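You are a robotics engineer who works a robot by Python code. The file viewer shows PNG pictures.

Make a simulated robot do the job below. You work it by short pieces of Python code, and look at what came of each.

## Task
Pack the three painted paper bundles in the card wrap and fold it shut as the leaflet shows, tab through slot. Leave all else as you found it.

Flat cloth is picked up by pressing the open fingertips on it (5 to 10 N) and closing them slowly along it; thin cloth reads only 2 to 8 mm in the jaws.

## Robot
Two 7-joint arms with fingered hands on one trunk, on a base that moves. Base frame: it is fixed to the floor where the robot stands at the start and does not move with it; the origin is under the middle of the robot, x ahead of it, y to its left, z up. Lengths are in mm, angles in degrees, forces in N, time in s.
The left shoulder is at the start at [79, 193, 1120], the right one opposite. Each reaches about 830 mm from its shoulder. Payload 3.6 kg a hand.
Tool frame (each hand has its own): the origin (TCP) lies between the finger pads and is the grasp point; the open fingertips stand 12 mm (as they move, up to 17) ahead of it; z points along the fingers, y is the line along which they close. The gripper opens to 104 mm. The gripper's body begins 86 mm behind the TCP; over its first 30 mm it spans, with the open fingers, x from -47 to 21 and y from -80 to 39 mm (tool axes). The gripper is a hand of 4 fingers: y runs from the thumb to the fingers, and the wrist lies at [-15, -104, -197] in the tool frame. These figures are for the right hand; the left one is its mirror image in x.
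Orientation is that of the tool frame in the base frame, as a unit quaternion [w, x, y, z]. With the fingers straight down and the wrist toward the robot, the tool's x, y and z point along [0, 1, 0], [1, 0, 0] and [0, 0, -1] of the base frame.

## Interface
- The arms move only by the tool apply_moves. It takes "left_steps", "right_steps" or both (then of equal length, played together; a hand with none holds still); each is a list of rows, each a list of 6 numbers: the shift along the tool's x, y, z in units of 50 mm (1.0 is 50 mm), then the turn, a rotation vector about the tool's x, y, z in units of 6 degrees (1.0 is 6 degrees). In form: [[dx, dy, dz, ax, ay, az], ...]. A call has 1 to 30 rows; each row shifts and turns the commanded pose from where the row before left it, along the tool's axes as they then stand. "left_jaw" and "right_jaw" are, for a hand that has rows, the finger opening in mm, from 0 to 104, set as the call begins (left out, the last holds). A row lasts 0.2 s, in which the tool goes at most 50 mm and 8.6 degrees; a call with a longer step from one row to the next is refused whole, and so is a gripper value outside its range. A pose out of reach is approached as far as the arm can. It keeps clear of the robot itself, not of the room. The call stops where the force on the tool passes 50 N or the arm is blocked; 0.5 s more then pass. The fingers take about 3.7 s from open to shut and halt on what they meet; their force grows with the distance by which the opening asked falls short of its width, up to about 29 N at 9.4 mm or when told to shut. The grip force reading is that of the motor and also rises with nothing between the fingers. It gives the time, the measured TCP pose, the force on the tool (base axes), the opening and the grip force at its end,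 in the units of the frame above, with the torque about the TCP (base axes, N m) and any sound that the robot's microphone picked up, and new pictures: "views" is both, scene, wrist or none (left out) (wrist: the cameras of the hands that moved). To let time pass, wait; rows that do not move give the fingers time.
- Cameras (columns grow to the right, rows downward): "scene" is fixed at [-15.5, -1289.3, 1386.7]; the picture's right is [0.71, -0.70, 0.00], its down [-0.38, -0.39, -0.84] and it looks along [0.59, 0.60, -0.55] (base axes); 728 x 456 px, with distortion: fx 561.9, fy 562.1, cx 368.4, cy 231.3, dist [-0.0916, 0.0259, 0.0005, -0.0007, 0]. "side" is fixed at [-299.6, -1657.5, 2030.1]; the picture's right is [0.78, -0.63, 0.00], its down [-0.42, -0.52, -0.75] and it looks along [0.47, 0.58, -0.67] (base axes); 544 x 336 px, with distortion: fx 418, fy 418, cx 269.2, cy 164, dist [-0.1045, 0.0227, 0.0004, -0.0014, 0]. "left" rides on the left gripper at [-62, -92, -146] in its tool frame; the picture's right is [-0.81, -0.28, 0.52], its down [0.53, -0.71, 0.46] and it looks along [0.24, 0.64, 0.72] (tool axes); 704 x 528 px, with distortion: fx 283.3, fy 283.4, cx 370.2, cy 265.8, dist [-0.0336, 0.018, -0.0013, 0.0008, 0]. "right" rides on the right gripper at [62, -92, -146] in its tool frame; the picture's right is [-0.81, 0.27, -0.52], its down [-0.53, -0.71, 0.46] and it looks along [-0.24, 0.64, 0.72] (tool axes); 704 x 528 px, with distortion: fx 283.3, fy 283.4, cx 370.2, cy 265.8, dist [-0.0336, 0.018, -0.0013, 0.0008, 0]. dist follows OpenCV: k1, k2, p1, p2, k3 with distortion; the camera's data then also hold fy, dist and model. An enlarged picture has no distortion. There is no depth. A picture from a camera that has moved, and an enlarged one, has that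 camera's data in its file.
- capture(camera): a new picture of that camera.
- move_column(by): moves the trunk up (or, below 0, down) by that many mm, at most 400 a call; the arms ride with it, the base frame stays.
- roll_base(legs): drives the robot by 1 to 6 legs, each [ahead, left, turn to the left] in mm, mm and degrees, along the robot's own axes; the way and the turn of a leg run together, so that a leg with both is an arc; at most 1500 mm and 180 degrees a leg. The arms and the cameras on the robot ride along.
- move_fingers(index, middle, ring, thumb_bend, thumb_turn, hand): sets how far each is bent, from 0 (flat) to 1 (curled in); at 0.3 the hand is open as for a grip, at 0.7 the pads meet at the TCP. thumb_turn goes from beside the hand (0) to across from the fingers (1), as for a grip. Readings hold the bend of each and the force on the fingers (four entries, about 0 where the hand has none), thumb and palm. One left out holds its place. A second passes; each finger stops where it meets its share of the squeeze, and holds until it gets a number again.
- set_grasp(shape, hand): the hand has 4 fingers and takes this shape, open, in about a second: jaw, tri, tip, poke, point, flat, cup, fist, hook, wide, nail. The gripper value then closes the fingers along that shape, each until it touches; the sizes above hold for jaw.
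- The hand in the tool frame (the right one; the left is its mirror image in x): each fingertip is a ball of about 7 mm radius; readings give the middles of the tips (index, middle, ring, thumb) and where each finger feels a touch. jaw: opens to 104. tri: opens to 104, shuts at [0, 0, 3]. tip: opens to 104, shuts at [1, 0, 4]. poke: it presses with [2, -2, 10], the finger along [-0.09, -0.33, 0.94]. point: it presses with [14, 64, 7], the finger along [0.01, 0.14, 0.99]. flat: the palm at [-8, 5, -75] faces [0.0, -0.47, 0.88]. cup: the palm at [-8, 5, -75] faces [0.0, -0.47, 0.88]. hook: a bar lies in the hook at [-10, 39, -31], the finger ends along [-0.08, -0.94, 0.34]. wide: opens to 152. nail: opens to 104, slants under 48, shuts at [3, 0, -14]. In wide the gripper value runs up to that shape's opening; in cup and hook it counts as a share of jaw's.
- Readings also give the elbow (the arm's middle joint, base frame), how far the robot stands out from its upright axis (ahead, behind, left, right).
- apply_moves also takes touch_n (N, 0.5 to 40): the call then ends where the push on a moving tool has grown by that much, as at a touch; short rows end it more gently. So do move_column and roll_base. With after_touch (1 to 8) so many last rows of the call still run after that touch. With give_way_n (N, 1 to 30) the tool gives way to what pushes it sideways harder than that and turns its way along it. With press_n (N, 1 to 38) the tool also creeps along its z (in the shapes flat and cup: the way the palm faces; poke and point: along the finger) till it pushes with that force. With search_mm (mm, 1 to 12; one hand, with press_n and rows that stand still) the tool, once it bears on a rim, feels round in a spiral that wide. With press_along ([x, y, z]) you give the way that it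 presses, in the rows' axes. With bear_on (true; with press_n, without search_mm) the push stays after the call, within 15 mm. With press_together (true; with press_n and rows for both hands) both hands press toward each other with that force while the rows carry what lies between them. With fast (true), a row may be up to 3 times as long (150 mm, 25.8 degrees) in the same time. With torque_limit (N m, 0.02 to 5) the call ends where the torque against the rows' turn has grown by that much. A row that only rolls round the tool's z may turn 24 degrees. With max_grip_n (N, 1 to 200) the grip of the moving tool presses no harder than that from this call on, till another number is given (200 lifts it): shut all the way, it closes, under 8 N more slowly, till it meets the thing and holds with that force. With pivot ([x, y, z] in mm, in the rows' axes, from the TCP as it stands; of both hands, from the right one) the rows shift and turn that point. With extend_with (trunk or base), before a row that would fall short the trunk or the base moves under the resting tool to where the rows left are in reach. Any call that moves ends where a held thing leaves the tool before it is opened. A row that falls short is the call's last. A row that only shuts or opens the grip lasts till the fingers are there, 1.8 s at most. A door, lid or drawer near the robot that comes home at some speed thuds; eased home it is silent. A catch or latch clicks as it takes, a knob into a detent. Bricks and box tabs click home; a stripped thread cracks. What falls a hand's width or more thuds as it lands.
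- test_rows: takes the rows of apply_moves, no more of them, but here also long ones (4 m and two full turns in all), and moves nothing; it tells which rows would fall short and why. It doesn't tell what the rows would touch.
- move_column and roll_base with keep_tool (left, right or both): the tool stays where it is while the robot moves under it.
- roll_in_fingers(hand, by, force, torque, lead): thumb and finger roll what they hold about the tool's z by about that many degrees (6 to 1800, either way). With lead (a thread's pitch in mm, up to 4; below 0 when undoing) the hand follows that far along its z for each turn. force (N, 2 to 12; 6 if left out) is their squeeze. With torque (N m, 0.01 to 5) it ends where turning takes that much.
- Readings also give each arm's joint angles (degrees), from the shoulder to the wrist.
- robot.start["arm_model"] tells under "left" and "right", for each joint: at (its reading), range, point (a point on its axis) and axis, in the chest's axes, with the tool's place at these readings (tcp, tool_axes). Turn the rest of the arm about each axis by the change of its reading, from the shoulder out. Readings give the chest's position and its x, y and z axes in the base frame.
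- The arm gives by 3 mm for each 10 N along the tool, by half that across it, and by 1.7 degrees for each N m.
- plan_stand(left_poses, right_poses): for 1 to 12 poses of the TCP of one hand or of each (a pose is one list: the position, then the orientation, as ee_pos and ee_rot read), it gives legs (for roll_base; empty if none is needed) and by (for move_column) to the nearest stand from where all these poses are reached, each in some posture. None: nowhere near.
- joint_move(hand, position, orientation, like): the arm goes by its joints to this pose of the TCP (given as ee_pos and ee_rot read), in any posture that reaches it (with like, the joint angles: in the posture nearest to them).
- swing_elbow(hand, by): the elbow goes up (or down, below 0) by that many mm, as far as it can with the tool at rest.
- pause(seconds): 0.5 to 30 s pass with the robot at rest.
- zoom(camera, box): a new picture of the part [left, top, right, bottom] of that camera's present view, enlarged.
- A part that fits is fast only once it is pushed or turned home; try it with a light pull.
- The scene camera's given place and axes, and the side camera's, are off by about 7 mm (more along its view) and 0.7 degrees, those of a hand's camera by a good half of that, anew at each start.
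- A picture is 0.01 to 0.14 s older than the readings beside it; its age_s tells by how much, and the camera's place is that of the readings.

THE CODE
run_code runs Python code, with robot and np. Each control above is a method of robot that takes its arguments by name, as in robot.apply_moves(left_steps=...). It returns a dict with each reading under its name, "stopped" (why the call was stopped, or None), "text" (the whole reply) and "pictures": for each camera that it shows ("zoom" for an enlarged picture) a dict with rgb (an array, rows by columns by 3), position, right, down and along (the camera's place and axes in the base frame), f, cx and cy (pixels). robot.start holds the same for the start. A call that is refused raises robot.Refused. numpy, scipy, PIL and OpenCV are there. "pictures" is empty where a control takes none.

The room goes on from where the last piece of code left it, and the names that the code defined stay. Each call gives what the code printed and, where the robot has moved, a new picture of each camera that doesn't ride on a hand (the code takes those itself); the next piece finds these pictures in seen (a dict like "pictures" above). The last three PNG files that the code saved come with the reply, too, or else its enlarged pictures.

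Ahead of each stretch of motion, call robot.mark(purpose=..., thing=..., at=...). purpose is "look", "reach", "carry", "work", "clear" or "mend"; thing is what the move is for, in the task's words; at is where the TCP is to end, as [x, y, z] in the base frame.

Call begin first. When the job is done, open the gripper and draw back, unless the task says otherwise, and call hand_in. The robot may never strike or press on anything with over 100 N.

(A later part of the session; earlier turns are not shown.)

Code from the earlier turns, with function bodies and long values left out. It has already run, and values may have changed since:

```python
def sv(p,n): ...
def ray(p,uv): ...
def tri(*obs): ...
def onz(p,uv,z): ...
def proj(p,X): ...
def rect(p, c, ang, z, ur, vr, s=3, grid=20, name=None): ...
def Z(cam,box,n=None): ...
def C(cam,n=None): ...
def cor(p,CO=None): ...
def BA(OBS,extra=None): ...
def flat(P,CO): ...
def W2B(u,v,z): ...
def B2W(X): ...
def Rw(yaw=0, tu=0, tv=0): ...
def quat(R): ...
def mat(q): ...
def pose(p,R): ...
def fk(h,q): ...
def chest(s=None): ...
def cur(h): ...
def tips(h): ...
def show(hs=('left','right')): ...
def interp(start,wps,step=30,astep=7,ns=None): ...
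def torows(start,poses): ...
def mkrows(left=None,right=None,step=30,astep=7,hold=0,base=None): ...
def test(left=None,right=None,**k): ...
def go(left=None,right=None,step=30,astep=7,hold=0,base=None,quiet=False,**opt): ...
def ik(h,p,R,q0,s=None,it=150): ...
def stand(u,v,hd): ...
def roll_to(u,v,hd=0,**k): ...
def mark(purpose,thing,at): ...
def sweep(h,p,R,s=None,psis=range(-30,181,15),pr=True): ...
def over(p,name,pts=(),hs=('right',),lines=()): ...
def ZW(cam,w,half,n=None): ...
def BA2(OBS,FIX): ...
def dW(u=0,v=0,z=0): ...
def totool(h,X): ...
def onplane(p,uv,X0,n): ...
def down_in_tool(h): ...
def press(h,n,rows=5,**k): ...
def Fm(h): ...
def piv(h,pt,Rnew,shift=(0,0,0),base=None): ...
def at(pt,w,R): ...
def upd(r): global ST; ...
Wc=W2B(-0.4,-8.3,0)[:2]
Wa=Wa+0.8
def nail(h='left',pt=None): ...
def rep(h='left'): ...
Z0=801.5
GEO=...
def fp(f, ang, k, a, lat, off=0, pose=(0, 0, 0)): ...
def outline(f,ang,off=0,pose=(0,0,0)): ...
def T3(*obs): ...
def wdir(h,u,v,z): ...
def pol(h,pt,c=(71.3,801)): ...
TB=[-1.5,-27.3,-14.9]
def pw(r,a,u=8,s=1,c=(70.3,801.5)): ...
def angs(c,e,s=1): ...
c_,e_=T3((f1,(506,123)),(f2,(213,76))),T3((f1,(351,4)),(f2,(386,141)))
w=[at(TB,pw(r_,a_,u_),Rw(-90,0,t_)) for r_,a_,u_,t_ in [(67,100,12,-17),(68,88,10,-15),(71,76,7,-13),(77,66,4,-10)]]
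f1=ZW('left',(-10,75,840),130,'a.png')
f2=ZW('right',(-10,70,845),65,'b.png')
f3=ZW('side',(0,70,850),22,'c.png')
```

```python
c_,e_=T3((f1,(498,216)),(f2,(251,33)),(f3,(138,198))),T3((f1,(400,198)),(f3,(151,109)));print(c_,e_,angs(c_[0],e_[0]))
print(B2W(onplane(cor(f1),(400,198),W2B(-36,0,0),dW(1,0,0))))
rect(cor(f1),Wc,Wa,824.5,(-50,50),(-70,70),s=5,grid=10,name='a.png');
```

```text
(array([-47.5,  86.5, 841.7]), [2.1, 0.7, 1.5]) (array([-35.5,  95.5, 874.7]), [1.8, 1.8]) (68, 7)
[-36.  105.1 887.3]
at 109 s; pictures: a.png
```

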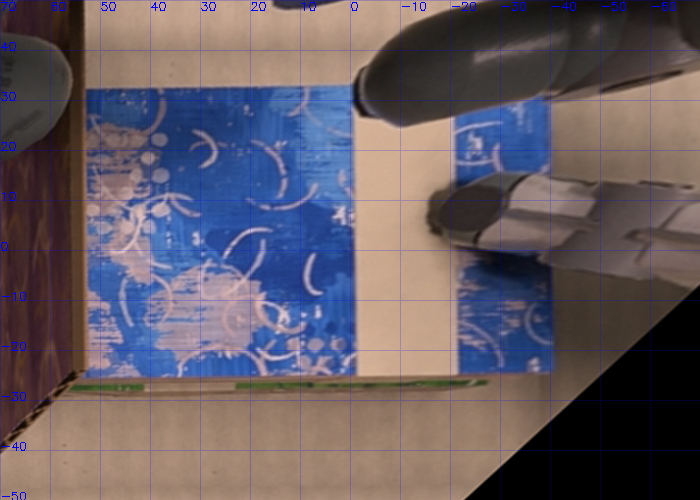

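```python
IB=[-0.4,56.3,3.1];Rl=Rw(-72,0,-5)
p,R=cur('left')
w=[(p+dW(-4,22,26),Rw(-86,0,-8),13),at(IB,(-16,108,890),Rl)+(16,)]
test(w+[at(IB,(-16,120,860),Rl),at(IB,(-16,42,833),Rw(-65))])
mark('work','card wrap, flap 1',at(IB,(-16,42,835),Rl)[0])
go(w,left_jaw=104,max_grip_n=200,hold=3);rep()
f1=ZW('left',(-10,85,835),90,'a.png');f2=ZW('right',(-10,85,845),70,'b.png');f3=ZW('side',(0,90,850),22,'c.png');
```

```text
13 rows: every row is in reach
left fingertips at the last pose, as now bent (base frame): [[604.0, -305.0, 852.0], [607.0, -273.0, 885.0], [622.0, -266.0, 893.0], [592.0, -253.0, 853.0]]
t 111.1 stopped: None {}
left W [-32.3 162.7 890.4] F [1.  0.2 0.6] w 95.5 gf 0.1 ff [0.0, 0.0, 0.0, 0.1, 0.0, 0.0] q [ 91.  71. -63. 124.  99. -56. -26.] elb [-251.  491. 1063.]
tips [[-14.8, 108.6, 892.1], [-50.8, 218.6, 885.4]] nail [-48.9 212.  878.1] 
tool tips [-0.1, 56.8, 3.1] [-0.2, -59.0, 0.0] touch [] [] 
FL [0.12 0.13 0.14] FR [ 0.24 -1.47 11.4 ]
at 112 s; pictures: scene, side, a.png, b.png, c.png
```

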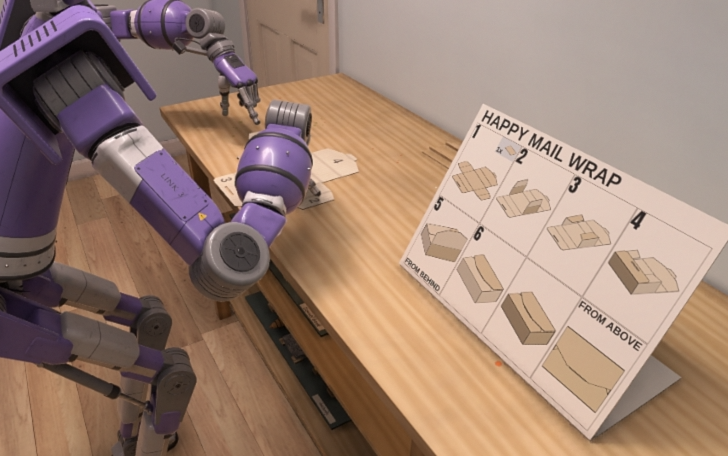

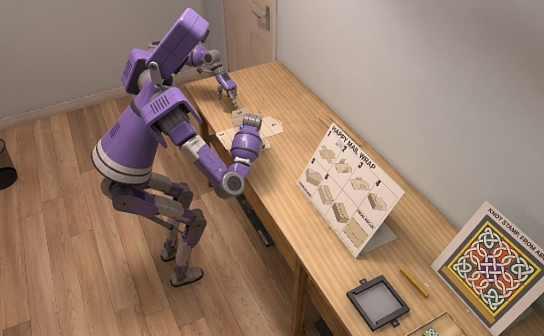

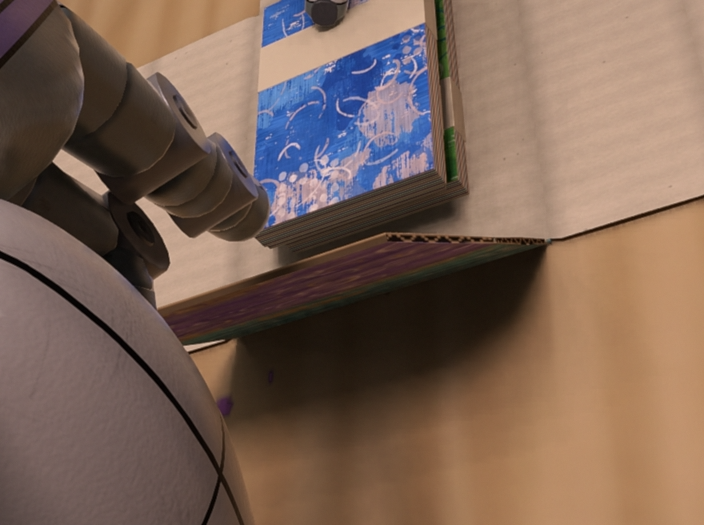

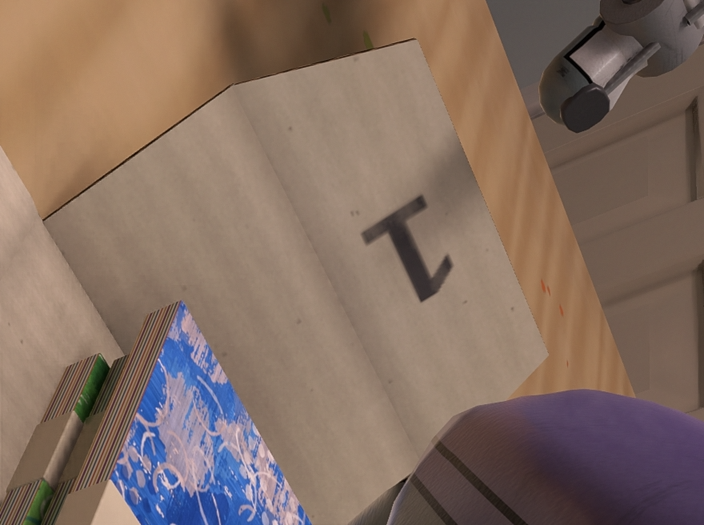

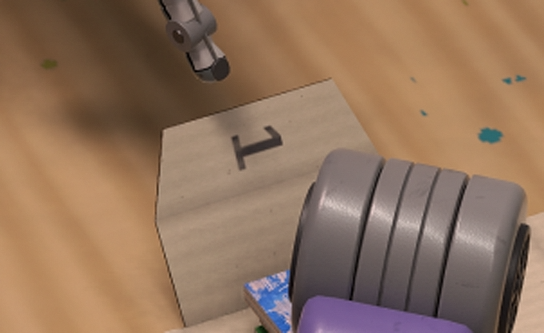

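```python
c_,e_=T3((f1,(494,238)),(f2,(233,85)),(f3,(156,220))),T3((f1,(386,233)),(f2,(416,40)),(f3,(162,130)));print(c_,e_,angs(c_[0],e_[0]),T3((f1,(386,233)),(f2,(416,40))))
print(T3((f1,(549,240)),(f2,(44,219))))
print('index ball',T3((f1,(237,209)),(f2,(573,93))),'nail',T3((f2,(565,122)),(f3,(221,79))),tips('left')[0])
```

```text
(array([-48.7,  93.6, 837.6]), [0.9, 1.0, 0.6]) (array([-37.1, 108.2, 868. ]), [1.0, 0.9, 0.9]) (57, 7) (array([-36.7, 107.4, 867.6]), [0.8, 0.8])
(array([-49.1,  70.2, 800.2]), [0.2, 0.2])
index ball (array([-14.8, 108.4, 889.9]), [0.5, 0.5]) nail (array([-13. , 103.7, 887.3]), [0.5, 0.5]) [-14.8 108.6 892.1]
at 112 s; pictures: none, as the robot has not moved
```

```python
def edge_ball(f,ang,n0,lat,R=7.5):
    # ball centre for a ball that sticks to the outer corner of the top panel's free edge (contact normal n0 deg from outward horizontal), then rolls onto the face
    ph=sum(ang[:2]);L=GEO[f]['L'][1];d=np.array(GEO[f]['d']+(0,),float)
    if ph-90<=n0: return fp(f,ang,1,L,lat,1.6)+R*(d*np.cos(np.radians(n0))+np.array([0,0,np.sin(np.radians(n0))]))
    return fp(f,ang,1,L-6*np.radians(ph-90-n0),lat,1.6+R)
IB=[-0.1,56.8,3.1]
b0=edge_ball(1,(57,7),62,-16);b1=edge_ball(1,(44,44),62,-16);print(b0,b1)
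w=[at(IB,b0+[0,3.5,6],Rl)+(6,),at(IB,b0,Rl)+(2.5,),at(IB,b1,Rl)+(1.2,)]
go(w,hold=2,touch_n=16);rep()
f1=ZW('left',(-10,85,835),90,'a.png');f2=ZW('right',(-10,85,845),70,'b.png');
```

```text
[-16.         113.7465964  874.29414628] [-16.         107.75405829 872.12426331]
t 117.7 stopped: None {}
left W [-35.3 161.4 872.1] F [0.2 2.1 2.8] w 90.2 gf 0.2 ff [3.2, 0.0, 0.0, 0.1, 0.1, 0.1] q [ 88.  71. -64. 123.  98. -53. -27.] elb [-255.  486. 1057.]
tips [[-17.2, 105.3, 875.2], [-53.8, 217.2, 866.9]] nail [-51.8 210.6 859.6] 
tool tips [-0.1, 59.0, 2.1] [-0.2, -59.0, 0.0] touch [[0.0, 61.4, 7.1], None, None, None] [[-16.3, 102.6, 870.5]] 
FL [0.07 1.11 2.56] FR [ 0.16 -1.5  11.01]
at 118 s; pictures: scene, side, a.png, b.png
```

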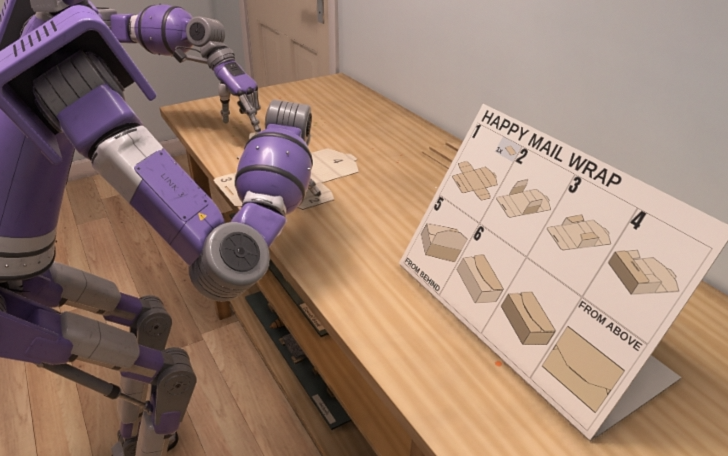

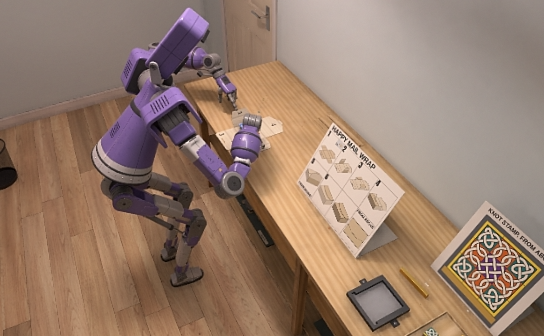

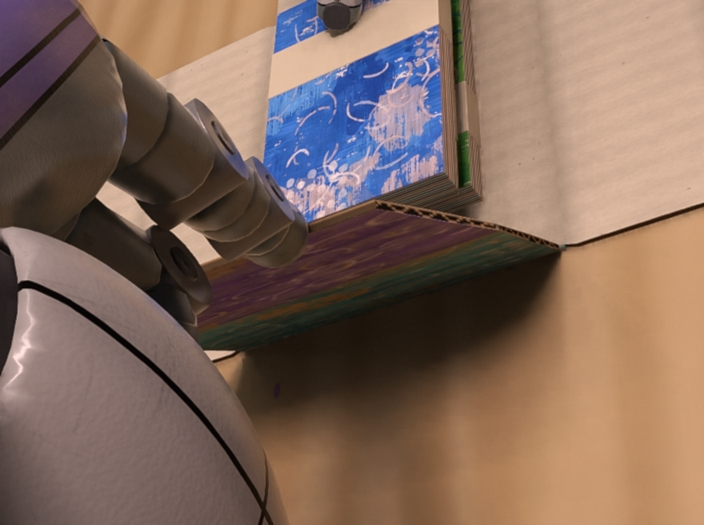

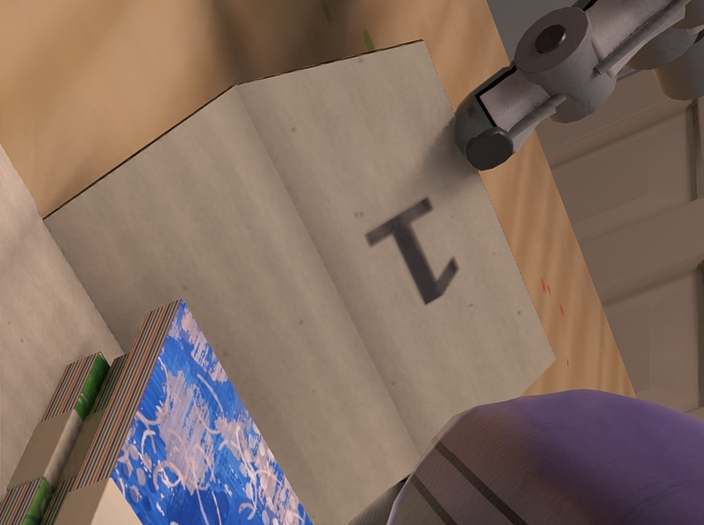

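```python
IB=[-0.1,57.8,2.6]
w=[at(IB,edge_ball(1,a_,62,-17,6),Rl)+(s_,) for a_,s_ in [((48,42),1.5),((48,62),2.5),((54,80),4)]]
go(w,hold=1,touch_n=14);rep()
f1=ZW('left',(-10,75,835),90,'a.png');f2=ZW('right',(-10,75,845),70,'b.png');
```

```text
t 123.5 stopped: None {}
left W [-33.9 131.8 863.4] F [-0.6  0.1  1.4] w 91.4 gf 0.0 ff [0.0, 0.0, 0.0, 0.1, 0.1, 0.0] q [ 89.  65. -65. 124.  90. -54. -19.] elb [-232.  475. 1044.]
tips [[-15.9, 75.6, 865.6], [-52.3, 187.7, 859.1]] nail [-50.4 181.2 851.7] 
tool tips [-0.1, 59.0, 2.1] [-0.2, -59.0, 0.0] touch [] [] 
FL [-0.63  0.08  1.4 ] FR [ 0.17 -1.8  11.7 ]
at 124 s; pictures: scene, side, a.png, b.png
```

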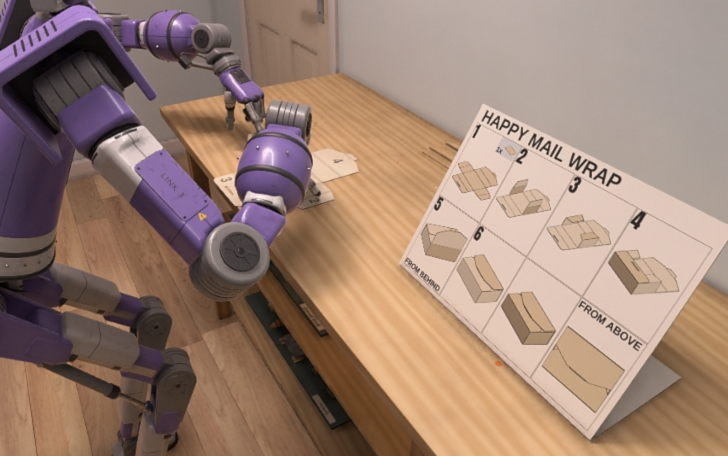

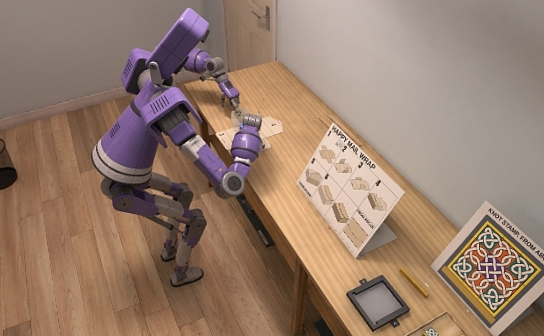

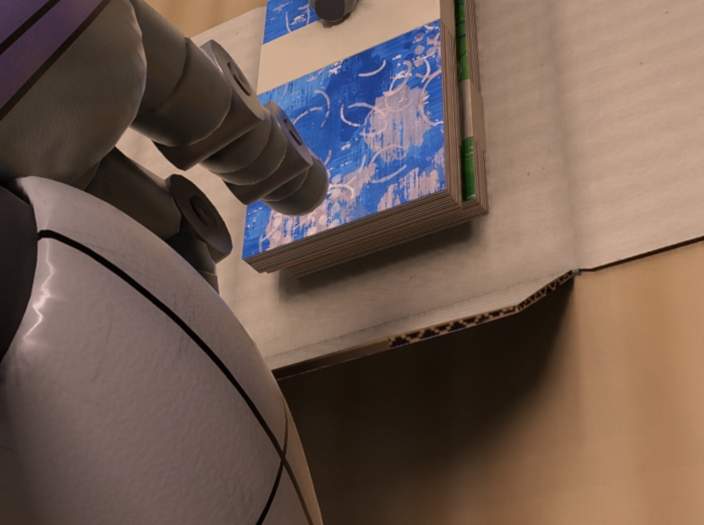

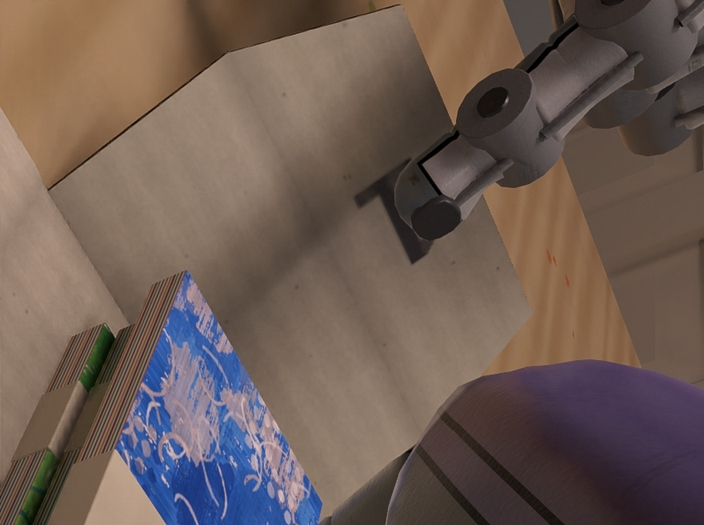

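```python
c_,e_=T3((f1,(516,305)),(f2,(227,53))),T3((f1,(388,338)),(f2,(402,6)));print(c_,e_,angs(c_[0],e_[0]))
print(T3((f1,(574,269)),(f2,(48,190))))
ZW('right',tips('left')[0],14,'a.png');ZW('side',(0,90,850),22,'c.png');
```

```text
(array([-48.3,  97.2, 834.2]), [1.3, 1.3]) (array([-36.3, 115.7, 862.8]), [1.0, 1.0]) (51, 7)
(array([-48.5,  69.5, 800.5]), [0.9, 0.9])
at 127 s; pictures: a.png, c.png
```

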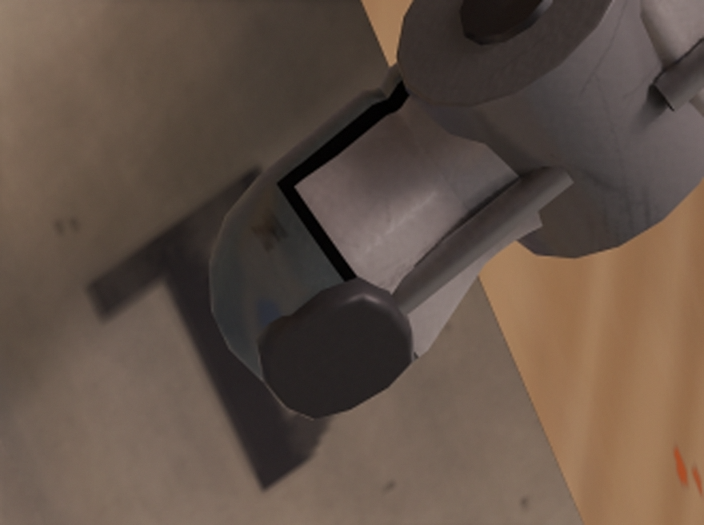

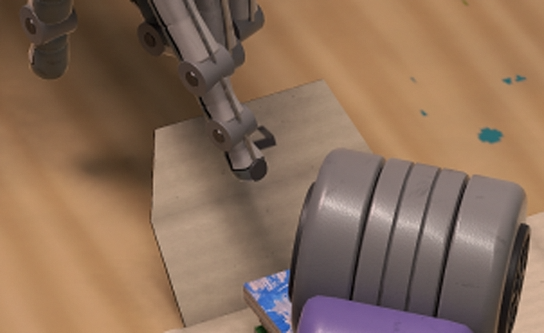

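```python
PN=[0,0,3.5];LN=-22
def pin(f,ang,lat,a=27): return fp(f,ang,1,a,lat,0.8)
def face_ball(f,ang,a,lat,R=7): return fp(f,ang,1,a,lat,1.6+R)
wa=[at(PN,pin(1,(62,8),21)+[0,6,10],Rw(-90,LN,-12))+(14,),at(PN,pin(1,(70,8),21),Rw(-90,LN,-12))+(4,)]
wb=[at(PN,pin(1,a_,21),Rw(-90,LN,t_))+(4,) for a_,t_ in [((63,25),4),((57,45),20),((55,68),32),((57,85),38)]]
TT=[0,-16,3]
wc=[at(TT,face_ball(1,a_,l_,21),Rw(-90,LN,t_))+(5,) for a_,l_,t_ in [((57,85),27,38),((70,100),24,25),((82,115),21,12),((92,124),19,5)]]
test(wa+wb+wc,step=100,astep=30) if False else None
for W_ in (wa,wa+wb,wa+wb+wc): test([x[:2] for x in W_],step=40,astep=8)
sweep('left',*wb[-1][:2],psis=(45,60,75,90,105,120));
```

```text
5 rows: every row is in reach
left fingertips at the last pose, as now bent (base frame): [[646.0, -350.0, 882.0], [687.0, -286.0, 910.0], [705.0, -286.0, 911.0], [670.0, -236.0, 859.0]]
13 rows: every row is in reach
left fingertips at the last pose, as now bent (base frame): [[645.0, -358.0, 820.0], [676.0, -340.0, 892.0], [694.0, -342.0, 895.0], [664.0, -267.0, 893.0]]
19 rows: every row is in reach
left fingertips at the last pose, as now bent (base frame): [[634.0, -409.0, 835.0], [672.0, -356.0, 883.0], [690.0, -357.0, 884.0], [658.0, -294.0, 846.0]]
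d 513
45 [-95. 230. 978.] []
60 [ -84.  253. 1010.] [[98, 15, -62, 75, 78, -112, -20], [98, 15, -62, 75, -102, 112, 160]]
75 [ -75.  266. 1048.] [[107, 18, -77, 75, 90, -103, -18], [107, 18, -77, 75, -90, 103, 162]]
90 [ -69.  270. 1089.] [[116, 18, -92, 75, 101, -94, -19], [116, 18, -92, 75, -79, 94, 161]]
105 [ -66.  264. 1129.] [[125, 17, -107, 75, 113, -85, -22], [125, 17, -107, 75, -67, 85, 158]]
120 [ -67.  247. 1167.] [[133, 13, -121, 75, 125, -76, -27], [133, 13, -121, 75, -55, 76, 153]]
at 129 s; pictures: scene, side
```

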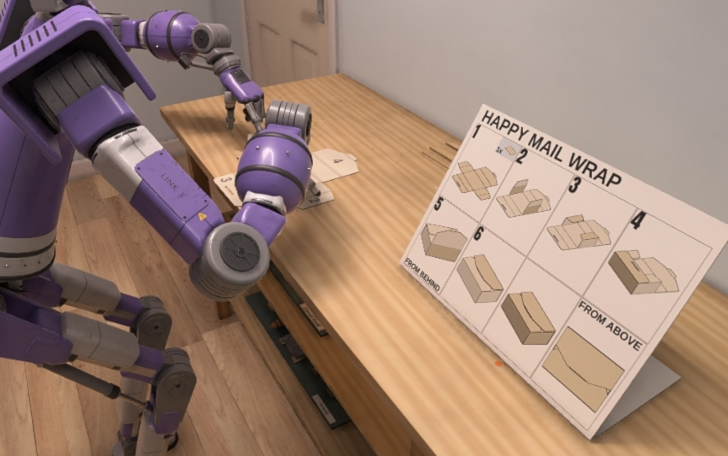

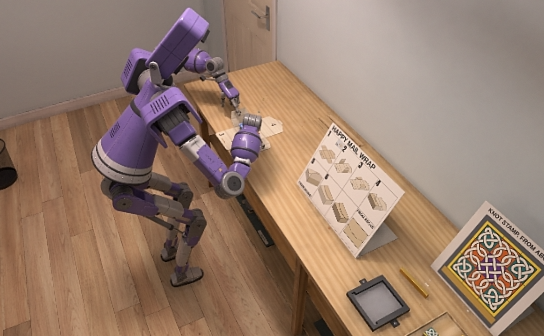

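```python
Rq=Rw(-90,LN,-22);pq=at(PN,pin(1,(54,7),21,26.5),Rq)
mark('reach','card wrap, flap 1',pq[0])
upd(robot.set_grasp(shape='tip',hand='left'))
go([at(PN,pin(1,(54,7),21,26.5)+[-3,3,3],Rq)+(10,),pq+(3,)],astep=5,left_jaw=16,hold=5);rep()
f1=ZW('left',(10,100,855),70,'a.png');f2=ZW('right',(5,90,855),60,'b.png');ZW('side',(0,100,860),22,'c.png');
```

```text
t 133.4 stopped: None {}
left W [ 23.  110.9 863.5] F [0.8 0.4 0.7] w 14.1 gf 0.0 ff [0.1, 0.0, 0.0, 0.1, 0.0, 0.1] q [ 89.  42. -61.  77. 128. -81. -62.] elb [-153.  393.  997.]
tips [[20.5, 95.5, 866.5], [21.5, 124.4, 854.5]] nail [ 18.5 115.9 850. ] 
tool tips [-1.3, 15.4, 3.8] [-0.2, -15.9, 3.6] touch [] [] 
FL [-0.01  0.28  0.07] FR [ 0.38 -1.07 11.39]
at 133 s; pictures: scene, side, a.png, b.png, c.png
```

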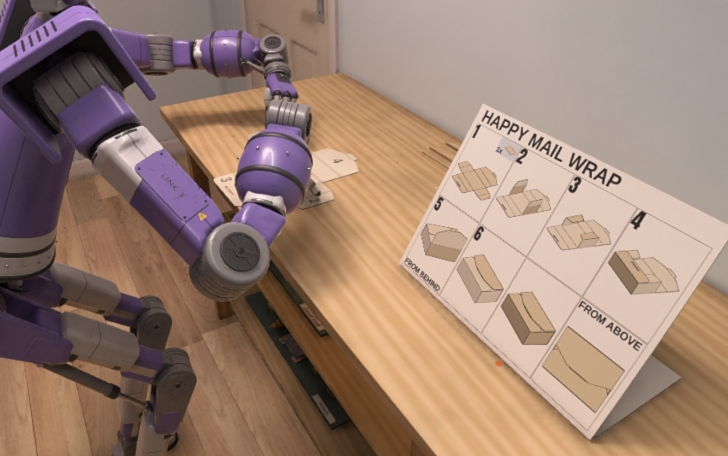

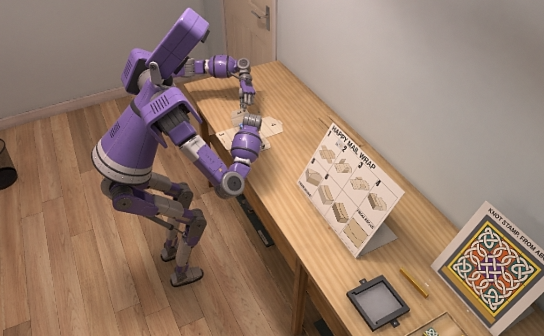

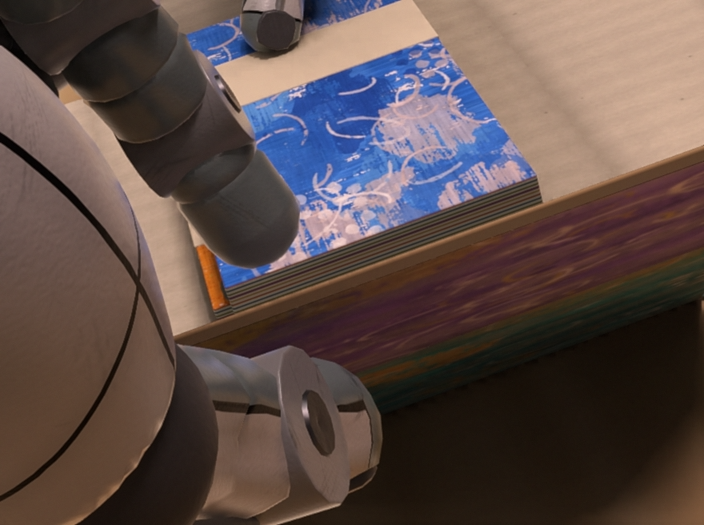

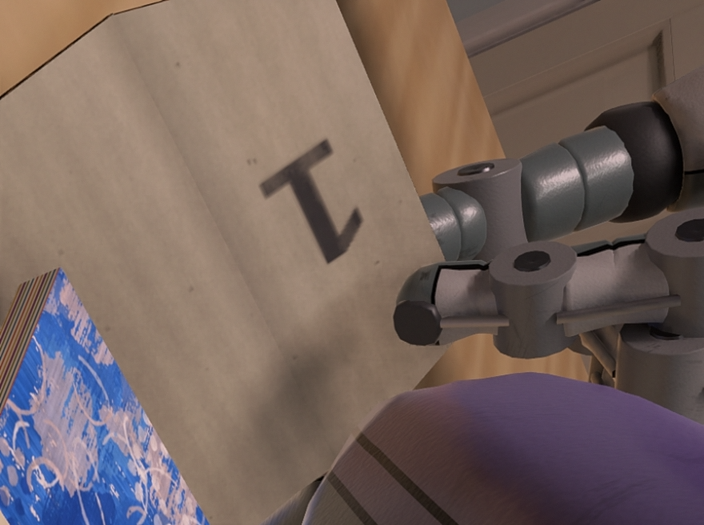

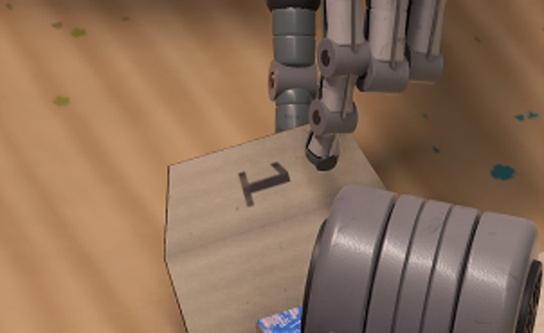

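```python
p,R=cur('left');go([(p,R)],hold=3,left_jaw=0,max_grip_n=8);rep()
mark('work','card wrap, flap 1',W2B(21,48,840))
wb=[at(PN,pin(1,a_,21,26.5),Rw(-90,LN,t_))+(4,) for a_,t_ in [((58,14),-9),((59,30),6),((58,48),20)]]
go(wb,astep=4.5,hold=2);rep()
f1=ZW('left',(0,85,845),110,'a.png');f2=ZW('right',(-5,85,850),70,'b.png');ZW('side',(0,90,855),22,'c.png');
```

```text
t 135.1 stopped: None {}
left W [ 22.9 110.8 863.3] F [-0.7 -0.2 -0.5] w 0.1 gf 8.1 ff [8.0, 0.1, 0.0, 0.0, 7.7, 0.1] q [ 89.  42. -61.  77. 128. -81. -62.] elb [-153.  393.  997.]
tips [[20.4, 104.4, 862.9], [21.8, 115.3, 858.2]] nail [ 18.9 106.8 853.8] 
tool tips [-1.3, 5.8, 3.5] [0.1, -6.1, 3.2] touch [[-1.1, 2.0, 4.8], None, None, [0.0, -1.2, 3.6]] [[20.1, 107.4, 860.3], [21.6, 110.7, 859.8]] 
FL [ 0.15 -0.21  0.03] FR [-0.03 -0.99 11.55]
t 137.9 stopped: None {}
left W [ 22.6  85.4 868.5] F [1.6 0.5 4.1] w 0.1 gf 7.9 ff [7.6, 0.1, 0.1, 0.0, 9.2, 0.0] q [109.  30. -79.  82. 103. -90. -28.] elb [ -90.  331. 1059.]
tips [[18.9, 81.5, 863.4], [22.0, 93.2, 867.9]] nail [ 19.1  89.9 858.9] 
tool tips [-2.1, 5.4, 4.5] [0.7, -7.1, 3.2] touch [[-2.6, 0.8, 5.3], None, None, [-0.2, -2.5, 1.4]] [[18.2, 86.0, 864.5], [21.9, 88.2, 868.2]] 
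FL [1.91 1.25 4.14] FR [-0.1  -1.24 11.5 ]
at 138 s; pictures: scene, side, a.png, b.png, c.png
```

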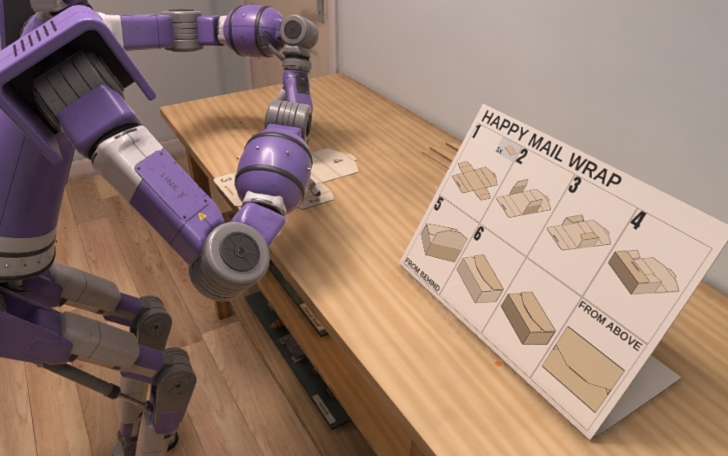

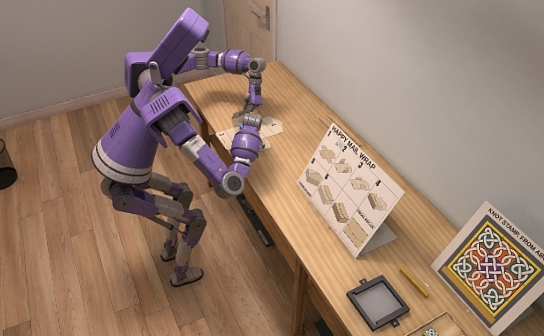

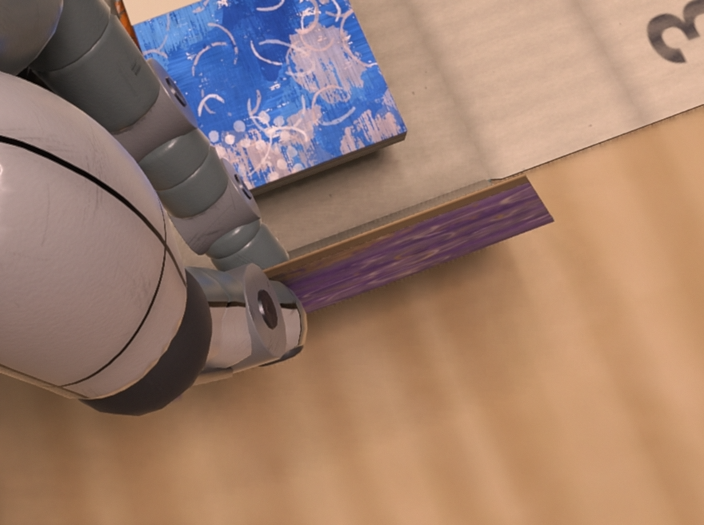

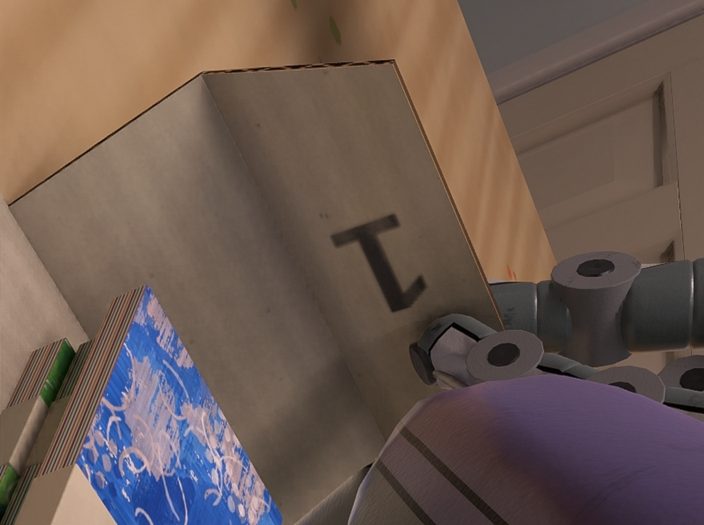

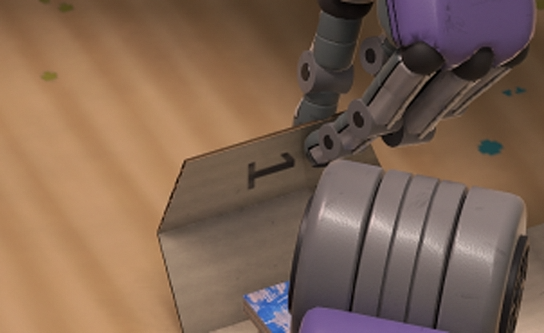

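```python
c_,e_=T3((f1,(553,220)),(f2,(202,72))),T3((f1,(526,176)),(f2,(396,59)));print(c_,e_,angs(c_[0],e_[0]))
wb=[at(PN,pin(1,a_,21.5,26.5),Rw(-90,LN,t_))+(4,) for a_,t_ in [((56,68),31),((57,88),38)]]
go(wb,astep=4.5,hold=2);rep()
f1=ZW('left',(0,75,845),110,'a.png');f2=ZW('right',(-5,75,840),70,'b.png');ZW('side',(0,80,855),22,'c.png');
```

```text
(array([-48.3,  91.5, 837.6]), [1.0, 1.0]) (array([-36.2,  85.9, 871.8]), [1.2, 1.2]) (60, 40)
t 139.7 stopped: None {}
left W [ 22.5  70.8 856.3] F [1.8 0.6 2.8] w 0.1 gf 7.7 ff [7.7, 0.0, 0.0, 0.1, 10.6, 0.1] q [113.  18. -88.  74.  98. -96. -19.] elb [ -71.  268. 1074.]
tips [[19.5, 68.2, 850.2], [20.2, 77.1, 858.0]] nail [ 17.2  76.7 848.5] 
tool tips [-1.6, 5.8, 4.1] [-1.2, -6.1, 3.2] touch [[-2.2, 2.2, 2.1], None, None, [0.3, -0.5, 4.2]] [[19.7, 69.7, 854.1], [21.2, 73.6, 853.4]] 
FL [1.17 0.96 3.12] FR [ 0.48 -1.3  11.32]
at 140 s; pictures: scene, side, a.png, b.png, c.png
```

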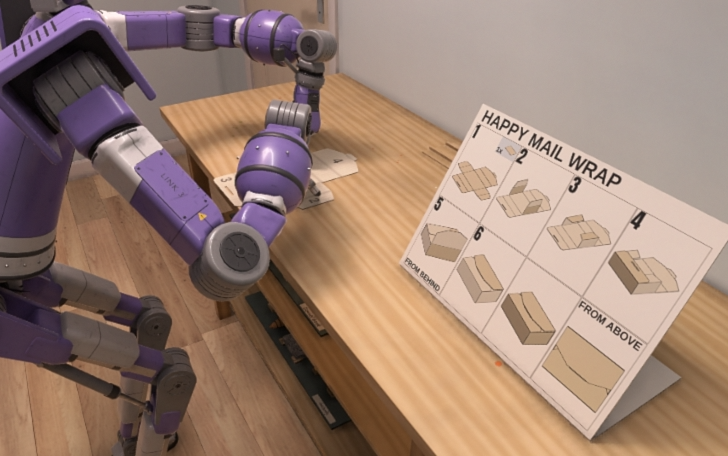

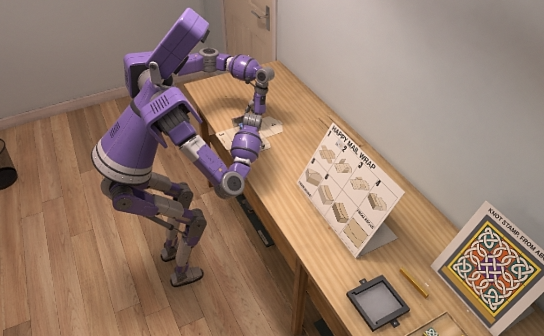

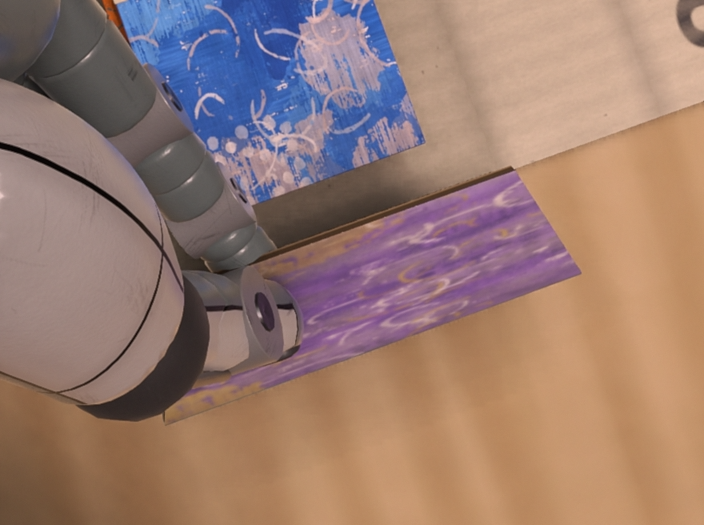

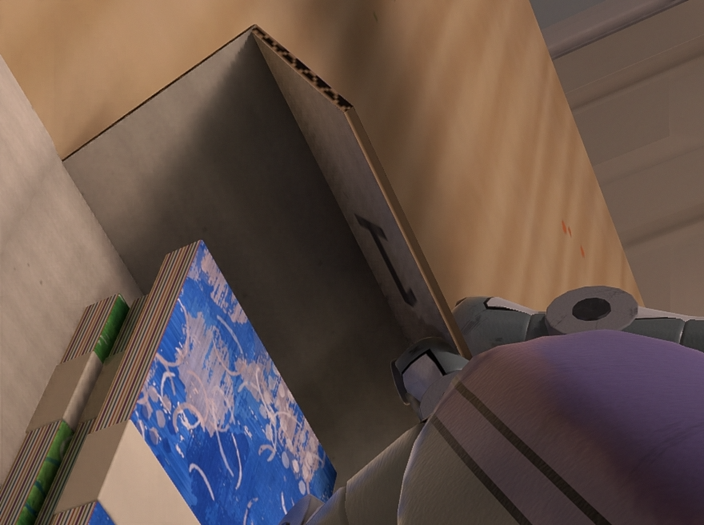

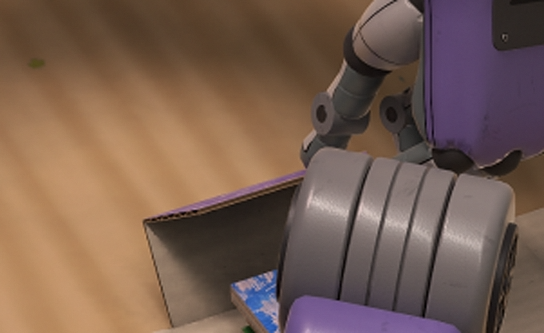

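```python
tb=tips('left')[3]
w=[at([-0.6,-6.1-19*s,3.4],tb+[0,-2*s,-1*s],Rw(-90,LN,38-11*s)) for s in np.linspace(0,1,7)[1:]]
go(w,left_jaw=34,max_grip_n=200,hold=2);rep()
f1=ZW('left',(0,65,845),110,'a.png');f2=ZW('right',(-5,65,840),70,'b.png');
```

```text
t 141.8 stopped: None {}
left W [ 20.8  51.9 848.2] F [-0.1  1.7  3.1] w 36.0 gf 0.0 ff [1.8, 0.0, 0.0, 0.0, 1.4, 0.0] q [110.  21. -83.  76. 100. -90. -23.] elb [ -76.  284. 1060.]
tips [[18.2, 33.3, 834.9], [20.2, 77.0, 857.4]] nail [ 17.2  74.9 848.1] 
tool tips [-1.0, 22.6, 4.1] [0.5, -26.6, 3.3] touch [[4.7, 23.8, 10.9], None, None, [1.4, -20.4, 5.6]] [[20.9, 36.1, 826.8], [20.1, 72.6, 852.4]] 
FL [0.47 0.8  2.84] FR [-0.22 -0.78 11.01]
at 142 s; pictures: scene, side, a.png, b.png
```

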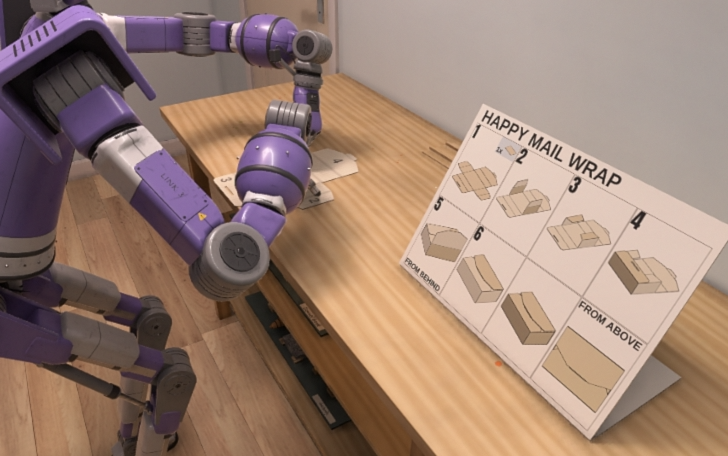

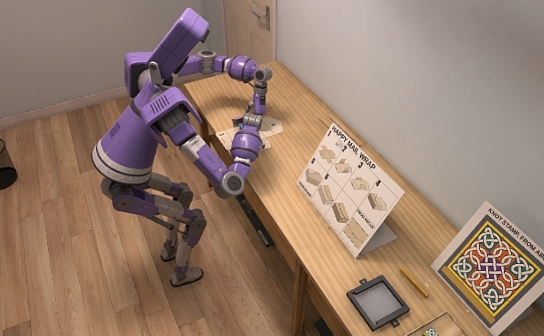

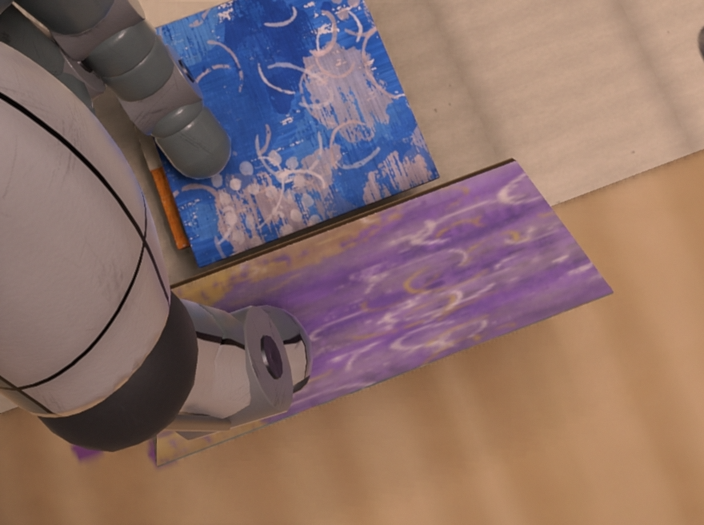

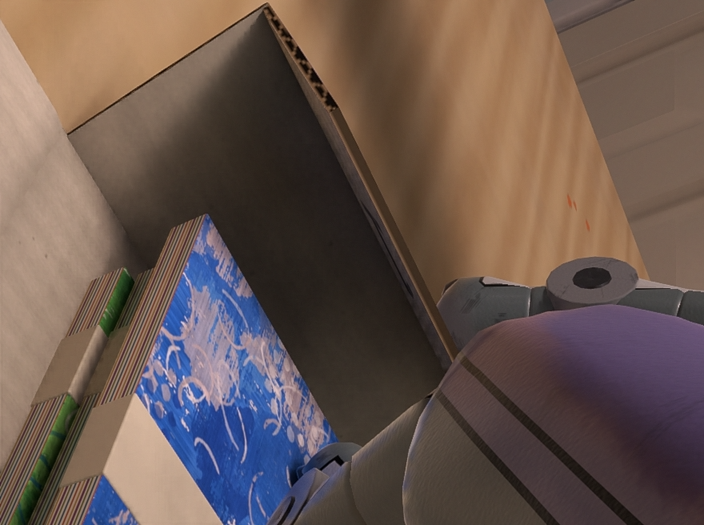

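```python
TT=[0.5,-26.6,3.3]
w=[at(TT,face_ball(1,a_,l_,21),Rw(-90,LN,t_))+(3,) for a_,l_,t_ in [((64,94),22.5,21),((76,105),19.5,16),((90,92),19.5,19)]]
p,R=cur('right');wr=[(p+dW(0,-3,14),R,7),(W2B(-15,-128,835),Rw(90,3),8)]
test(w,wr,astep=3)
go(w,wr,astep=3,hold=1);rep()
f1=ZW('left',(0,55,835),130,'a.png');f2=ZW('right',(-5,45,840),70,'b.png');ZW('side',(0,0,830),40,'c.png');
```

```text
11 rows: every row is in reach
left fingertips at the last pose, as now bent (base frame): [[639.0, -379.0, 835.0], [668.0, -374.0, 886.0], [686.0, -375.0, 887.0], [648.0, -336.0, 851.0]]
right fingertips at the last pose, as now bent (base frame): [[589.0, -442.0, 826.0], [582.0, -506.0, 876.0], [597.0, -512.0, 885.0], [564.0, -559.0, 829.0]]
t 145.1 stopped: None {}
left W [ 23.3  23.8 845.3] F [ 0.4 -0.1  1.2] w 32.6 gf 0.1 ff [0.4, 0.1, 0.1, 0.1, 1.5, 0.0] q [108.  21. -81.  76. 102. -85. -26.] elb [ -78.  282. 1052.]
right W [ -16.  -128.4  830.2] F [ 0.1 -0.5 -0.6] w 100.1 gf 0.1 ff [0.1, 0.0, 0.1, 0.1, 0.0, 0.0] q [ 65.  43. -31. 112.  82. -87. -46.] elb [-234. -388.  933.]
tips [[20.8, 3.5, 834.8], [23.0, 48.0, 850.0]] nail [ 20.   44.4 841. ] 
tool tips [-1.0, 22.6, 4.1] [1.0, -24.4, 3.2] touch [[5.3, 25.0, 11.4], None, None, [7.2, -27.2, 11.8]] [[23.9, 4.1, 825.4], [25.5, 53.9, 841.1]] 
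FL [ 0.43 -0.12  1.2 ] FR [ 0.1  -0.49 -0.6 ]
at 145 s; pictures: scene, side, a.png, b.png, c.png
```

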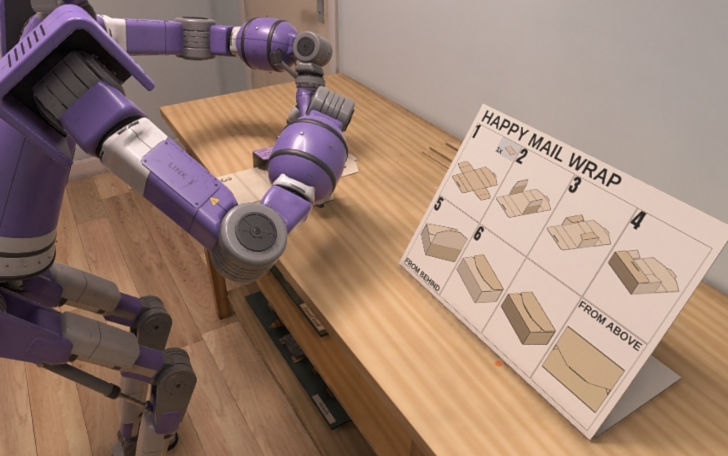

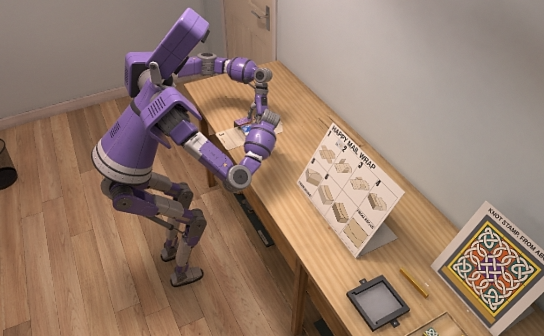

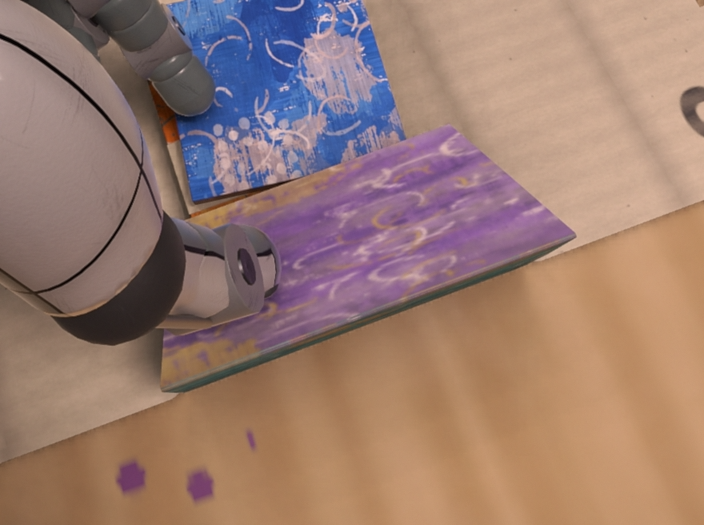

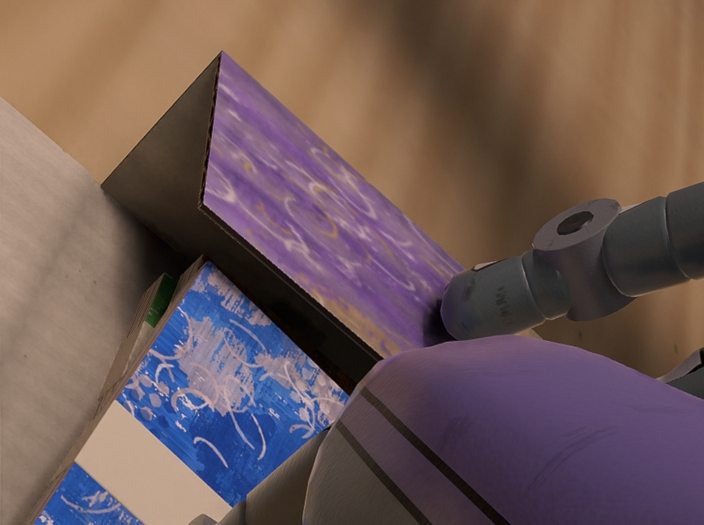

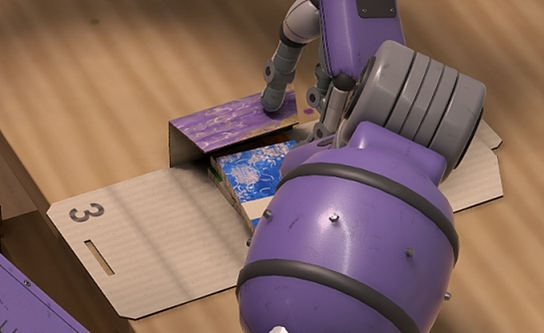

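```python
c_,e_=T3((f1,(576,236)),(f2,(222,50))),T3((f1,(454,125)),(f2,(203,204)));print(c_,e_,angs(c_[0],e_[0]))
g1=Z('right',[100,60,560,500],'a.png');rect(cor(g1),Wc,Wa,825.6,(-60,60),(-80,80),s=5,grid=10,name='b.png');rect(cor(g1),Wc,Wa,801.5,(-160,60),(-170,100),s=3.5,grid=10,name='c.png');
```

```text
(array([-48.6,  66.6, 844.5]), [1.2, 1.2]) (array([-36.8,  33.9, 835.1]), [0.4, 0.4]) (95, 101)
at 145 s; pictures: a.png, b.png, c.png
```

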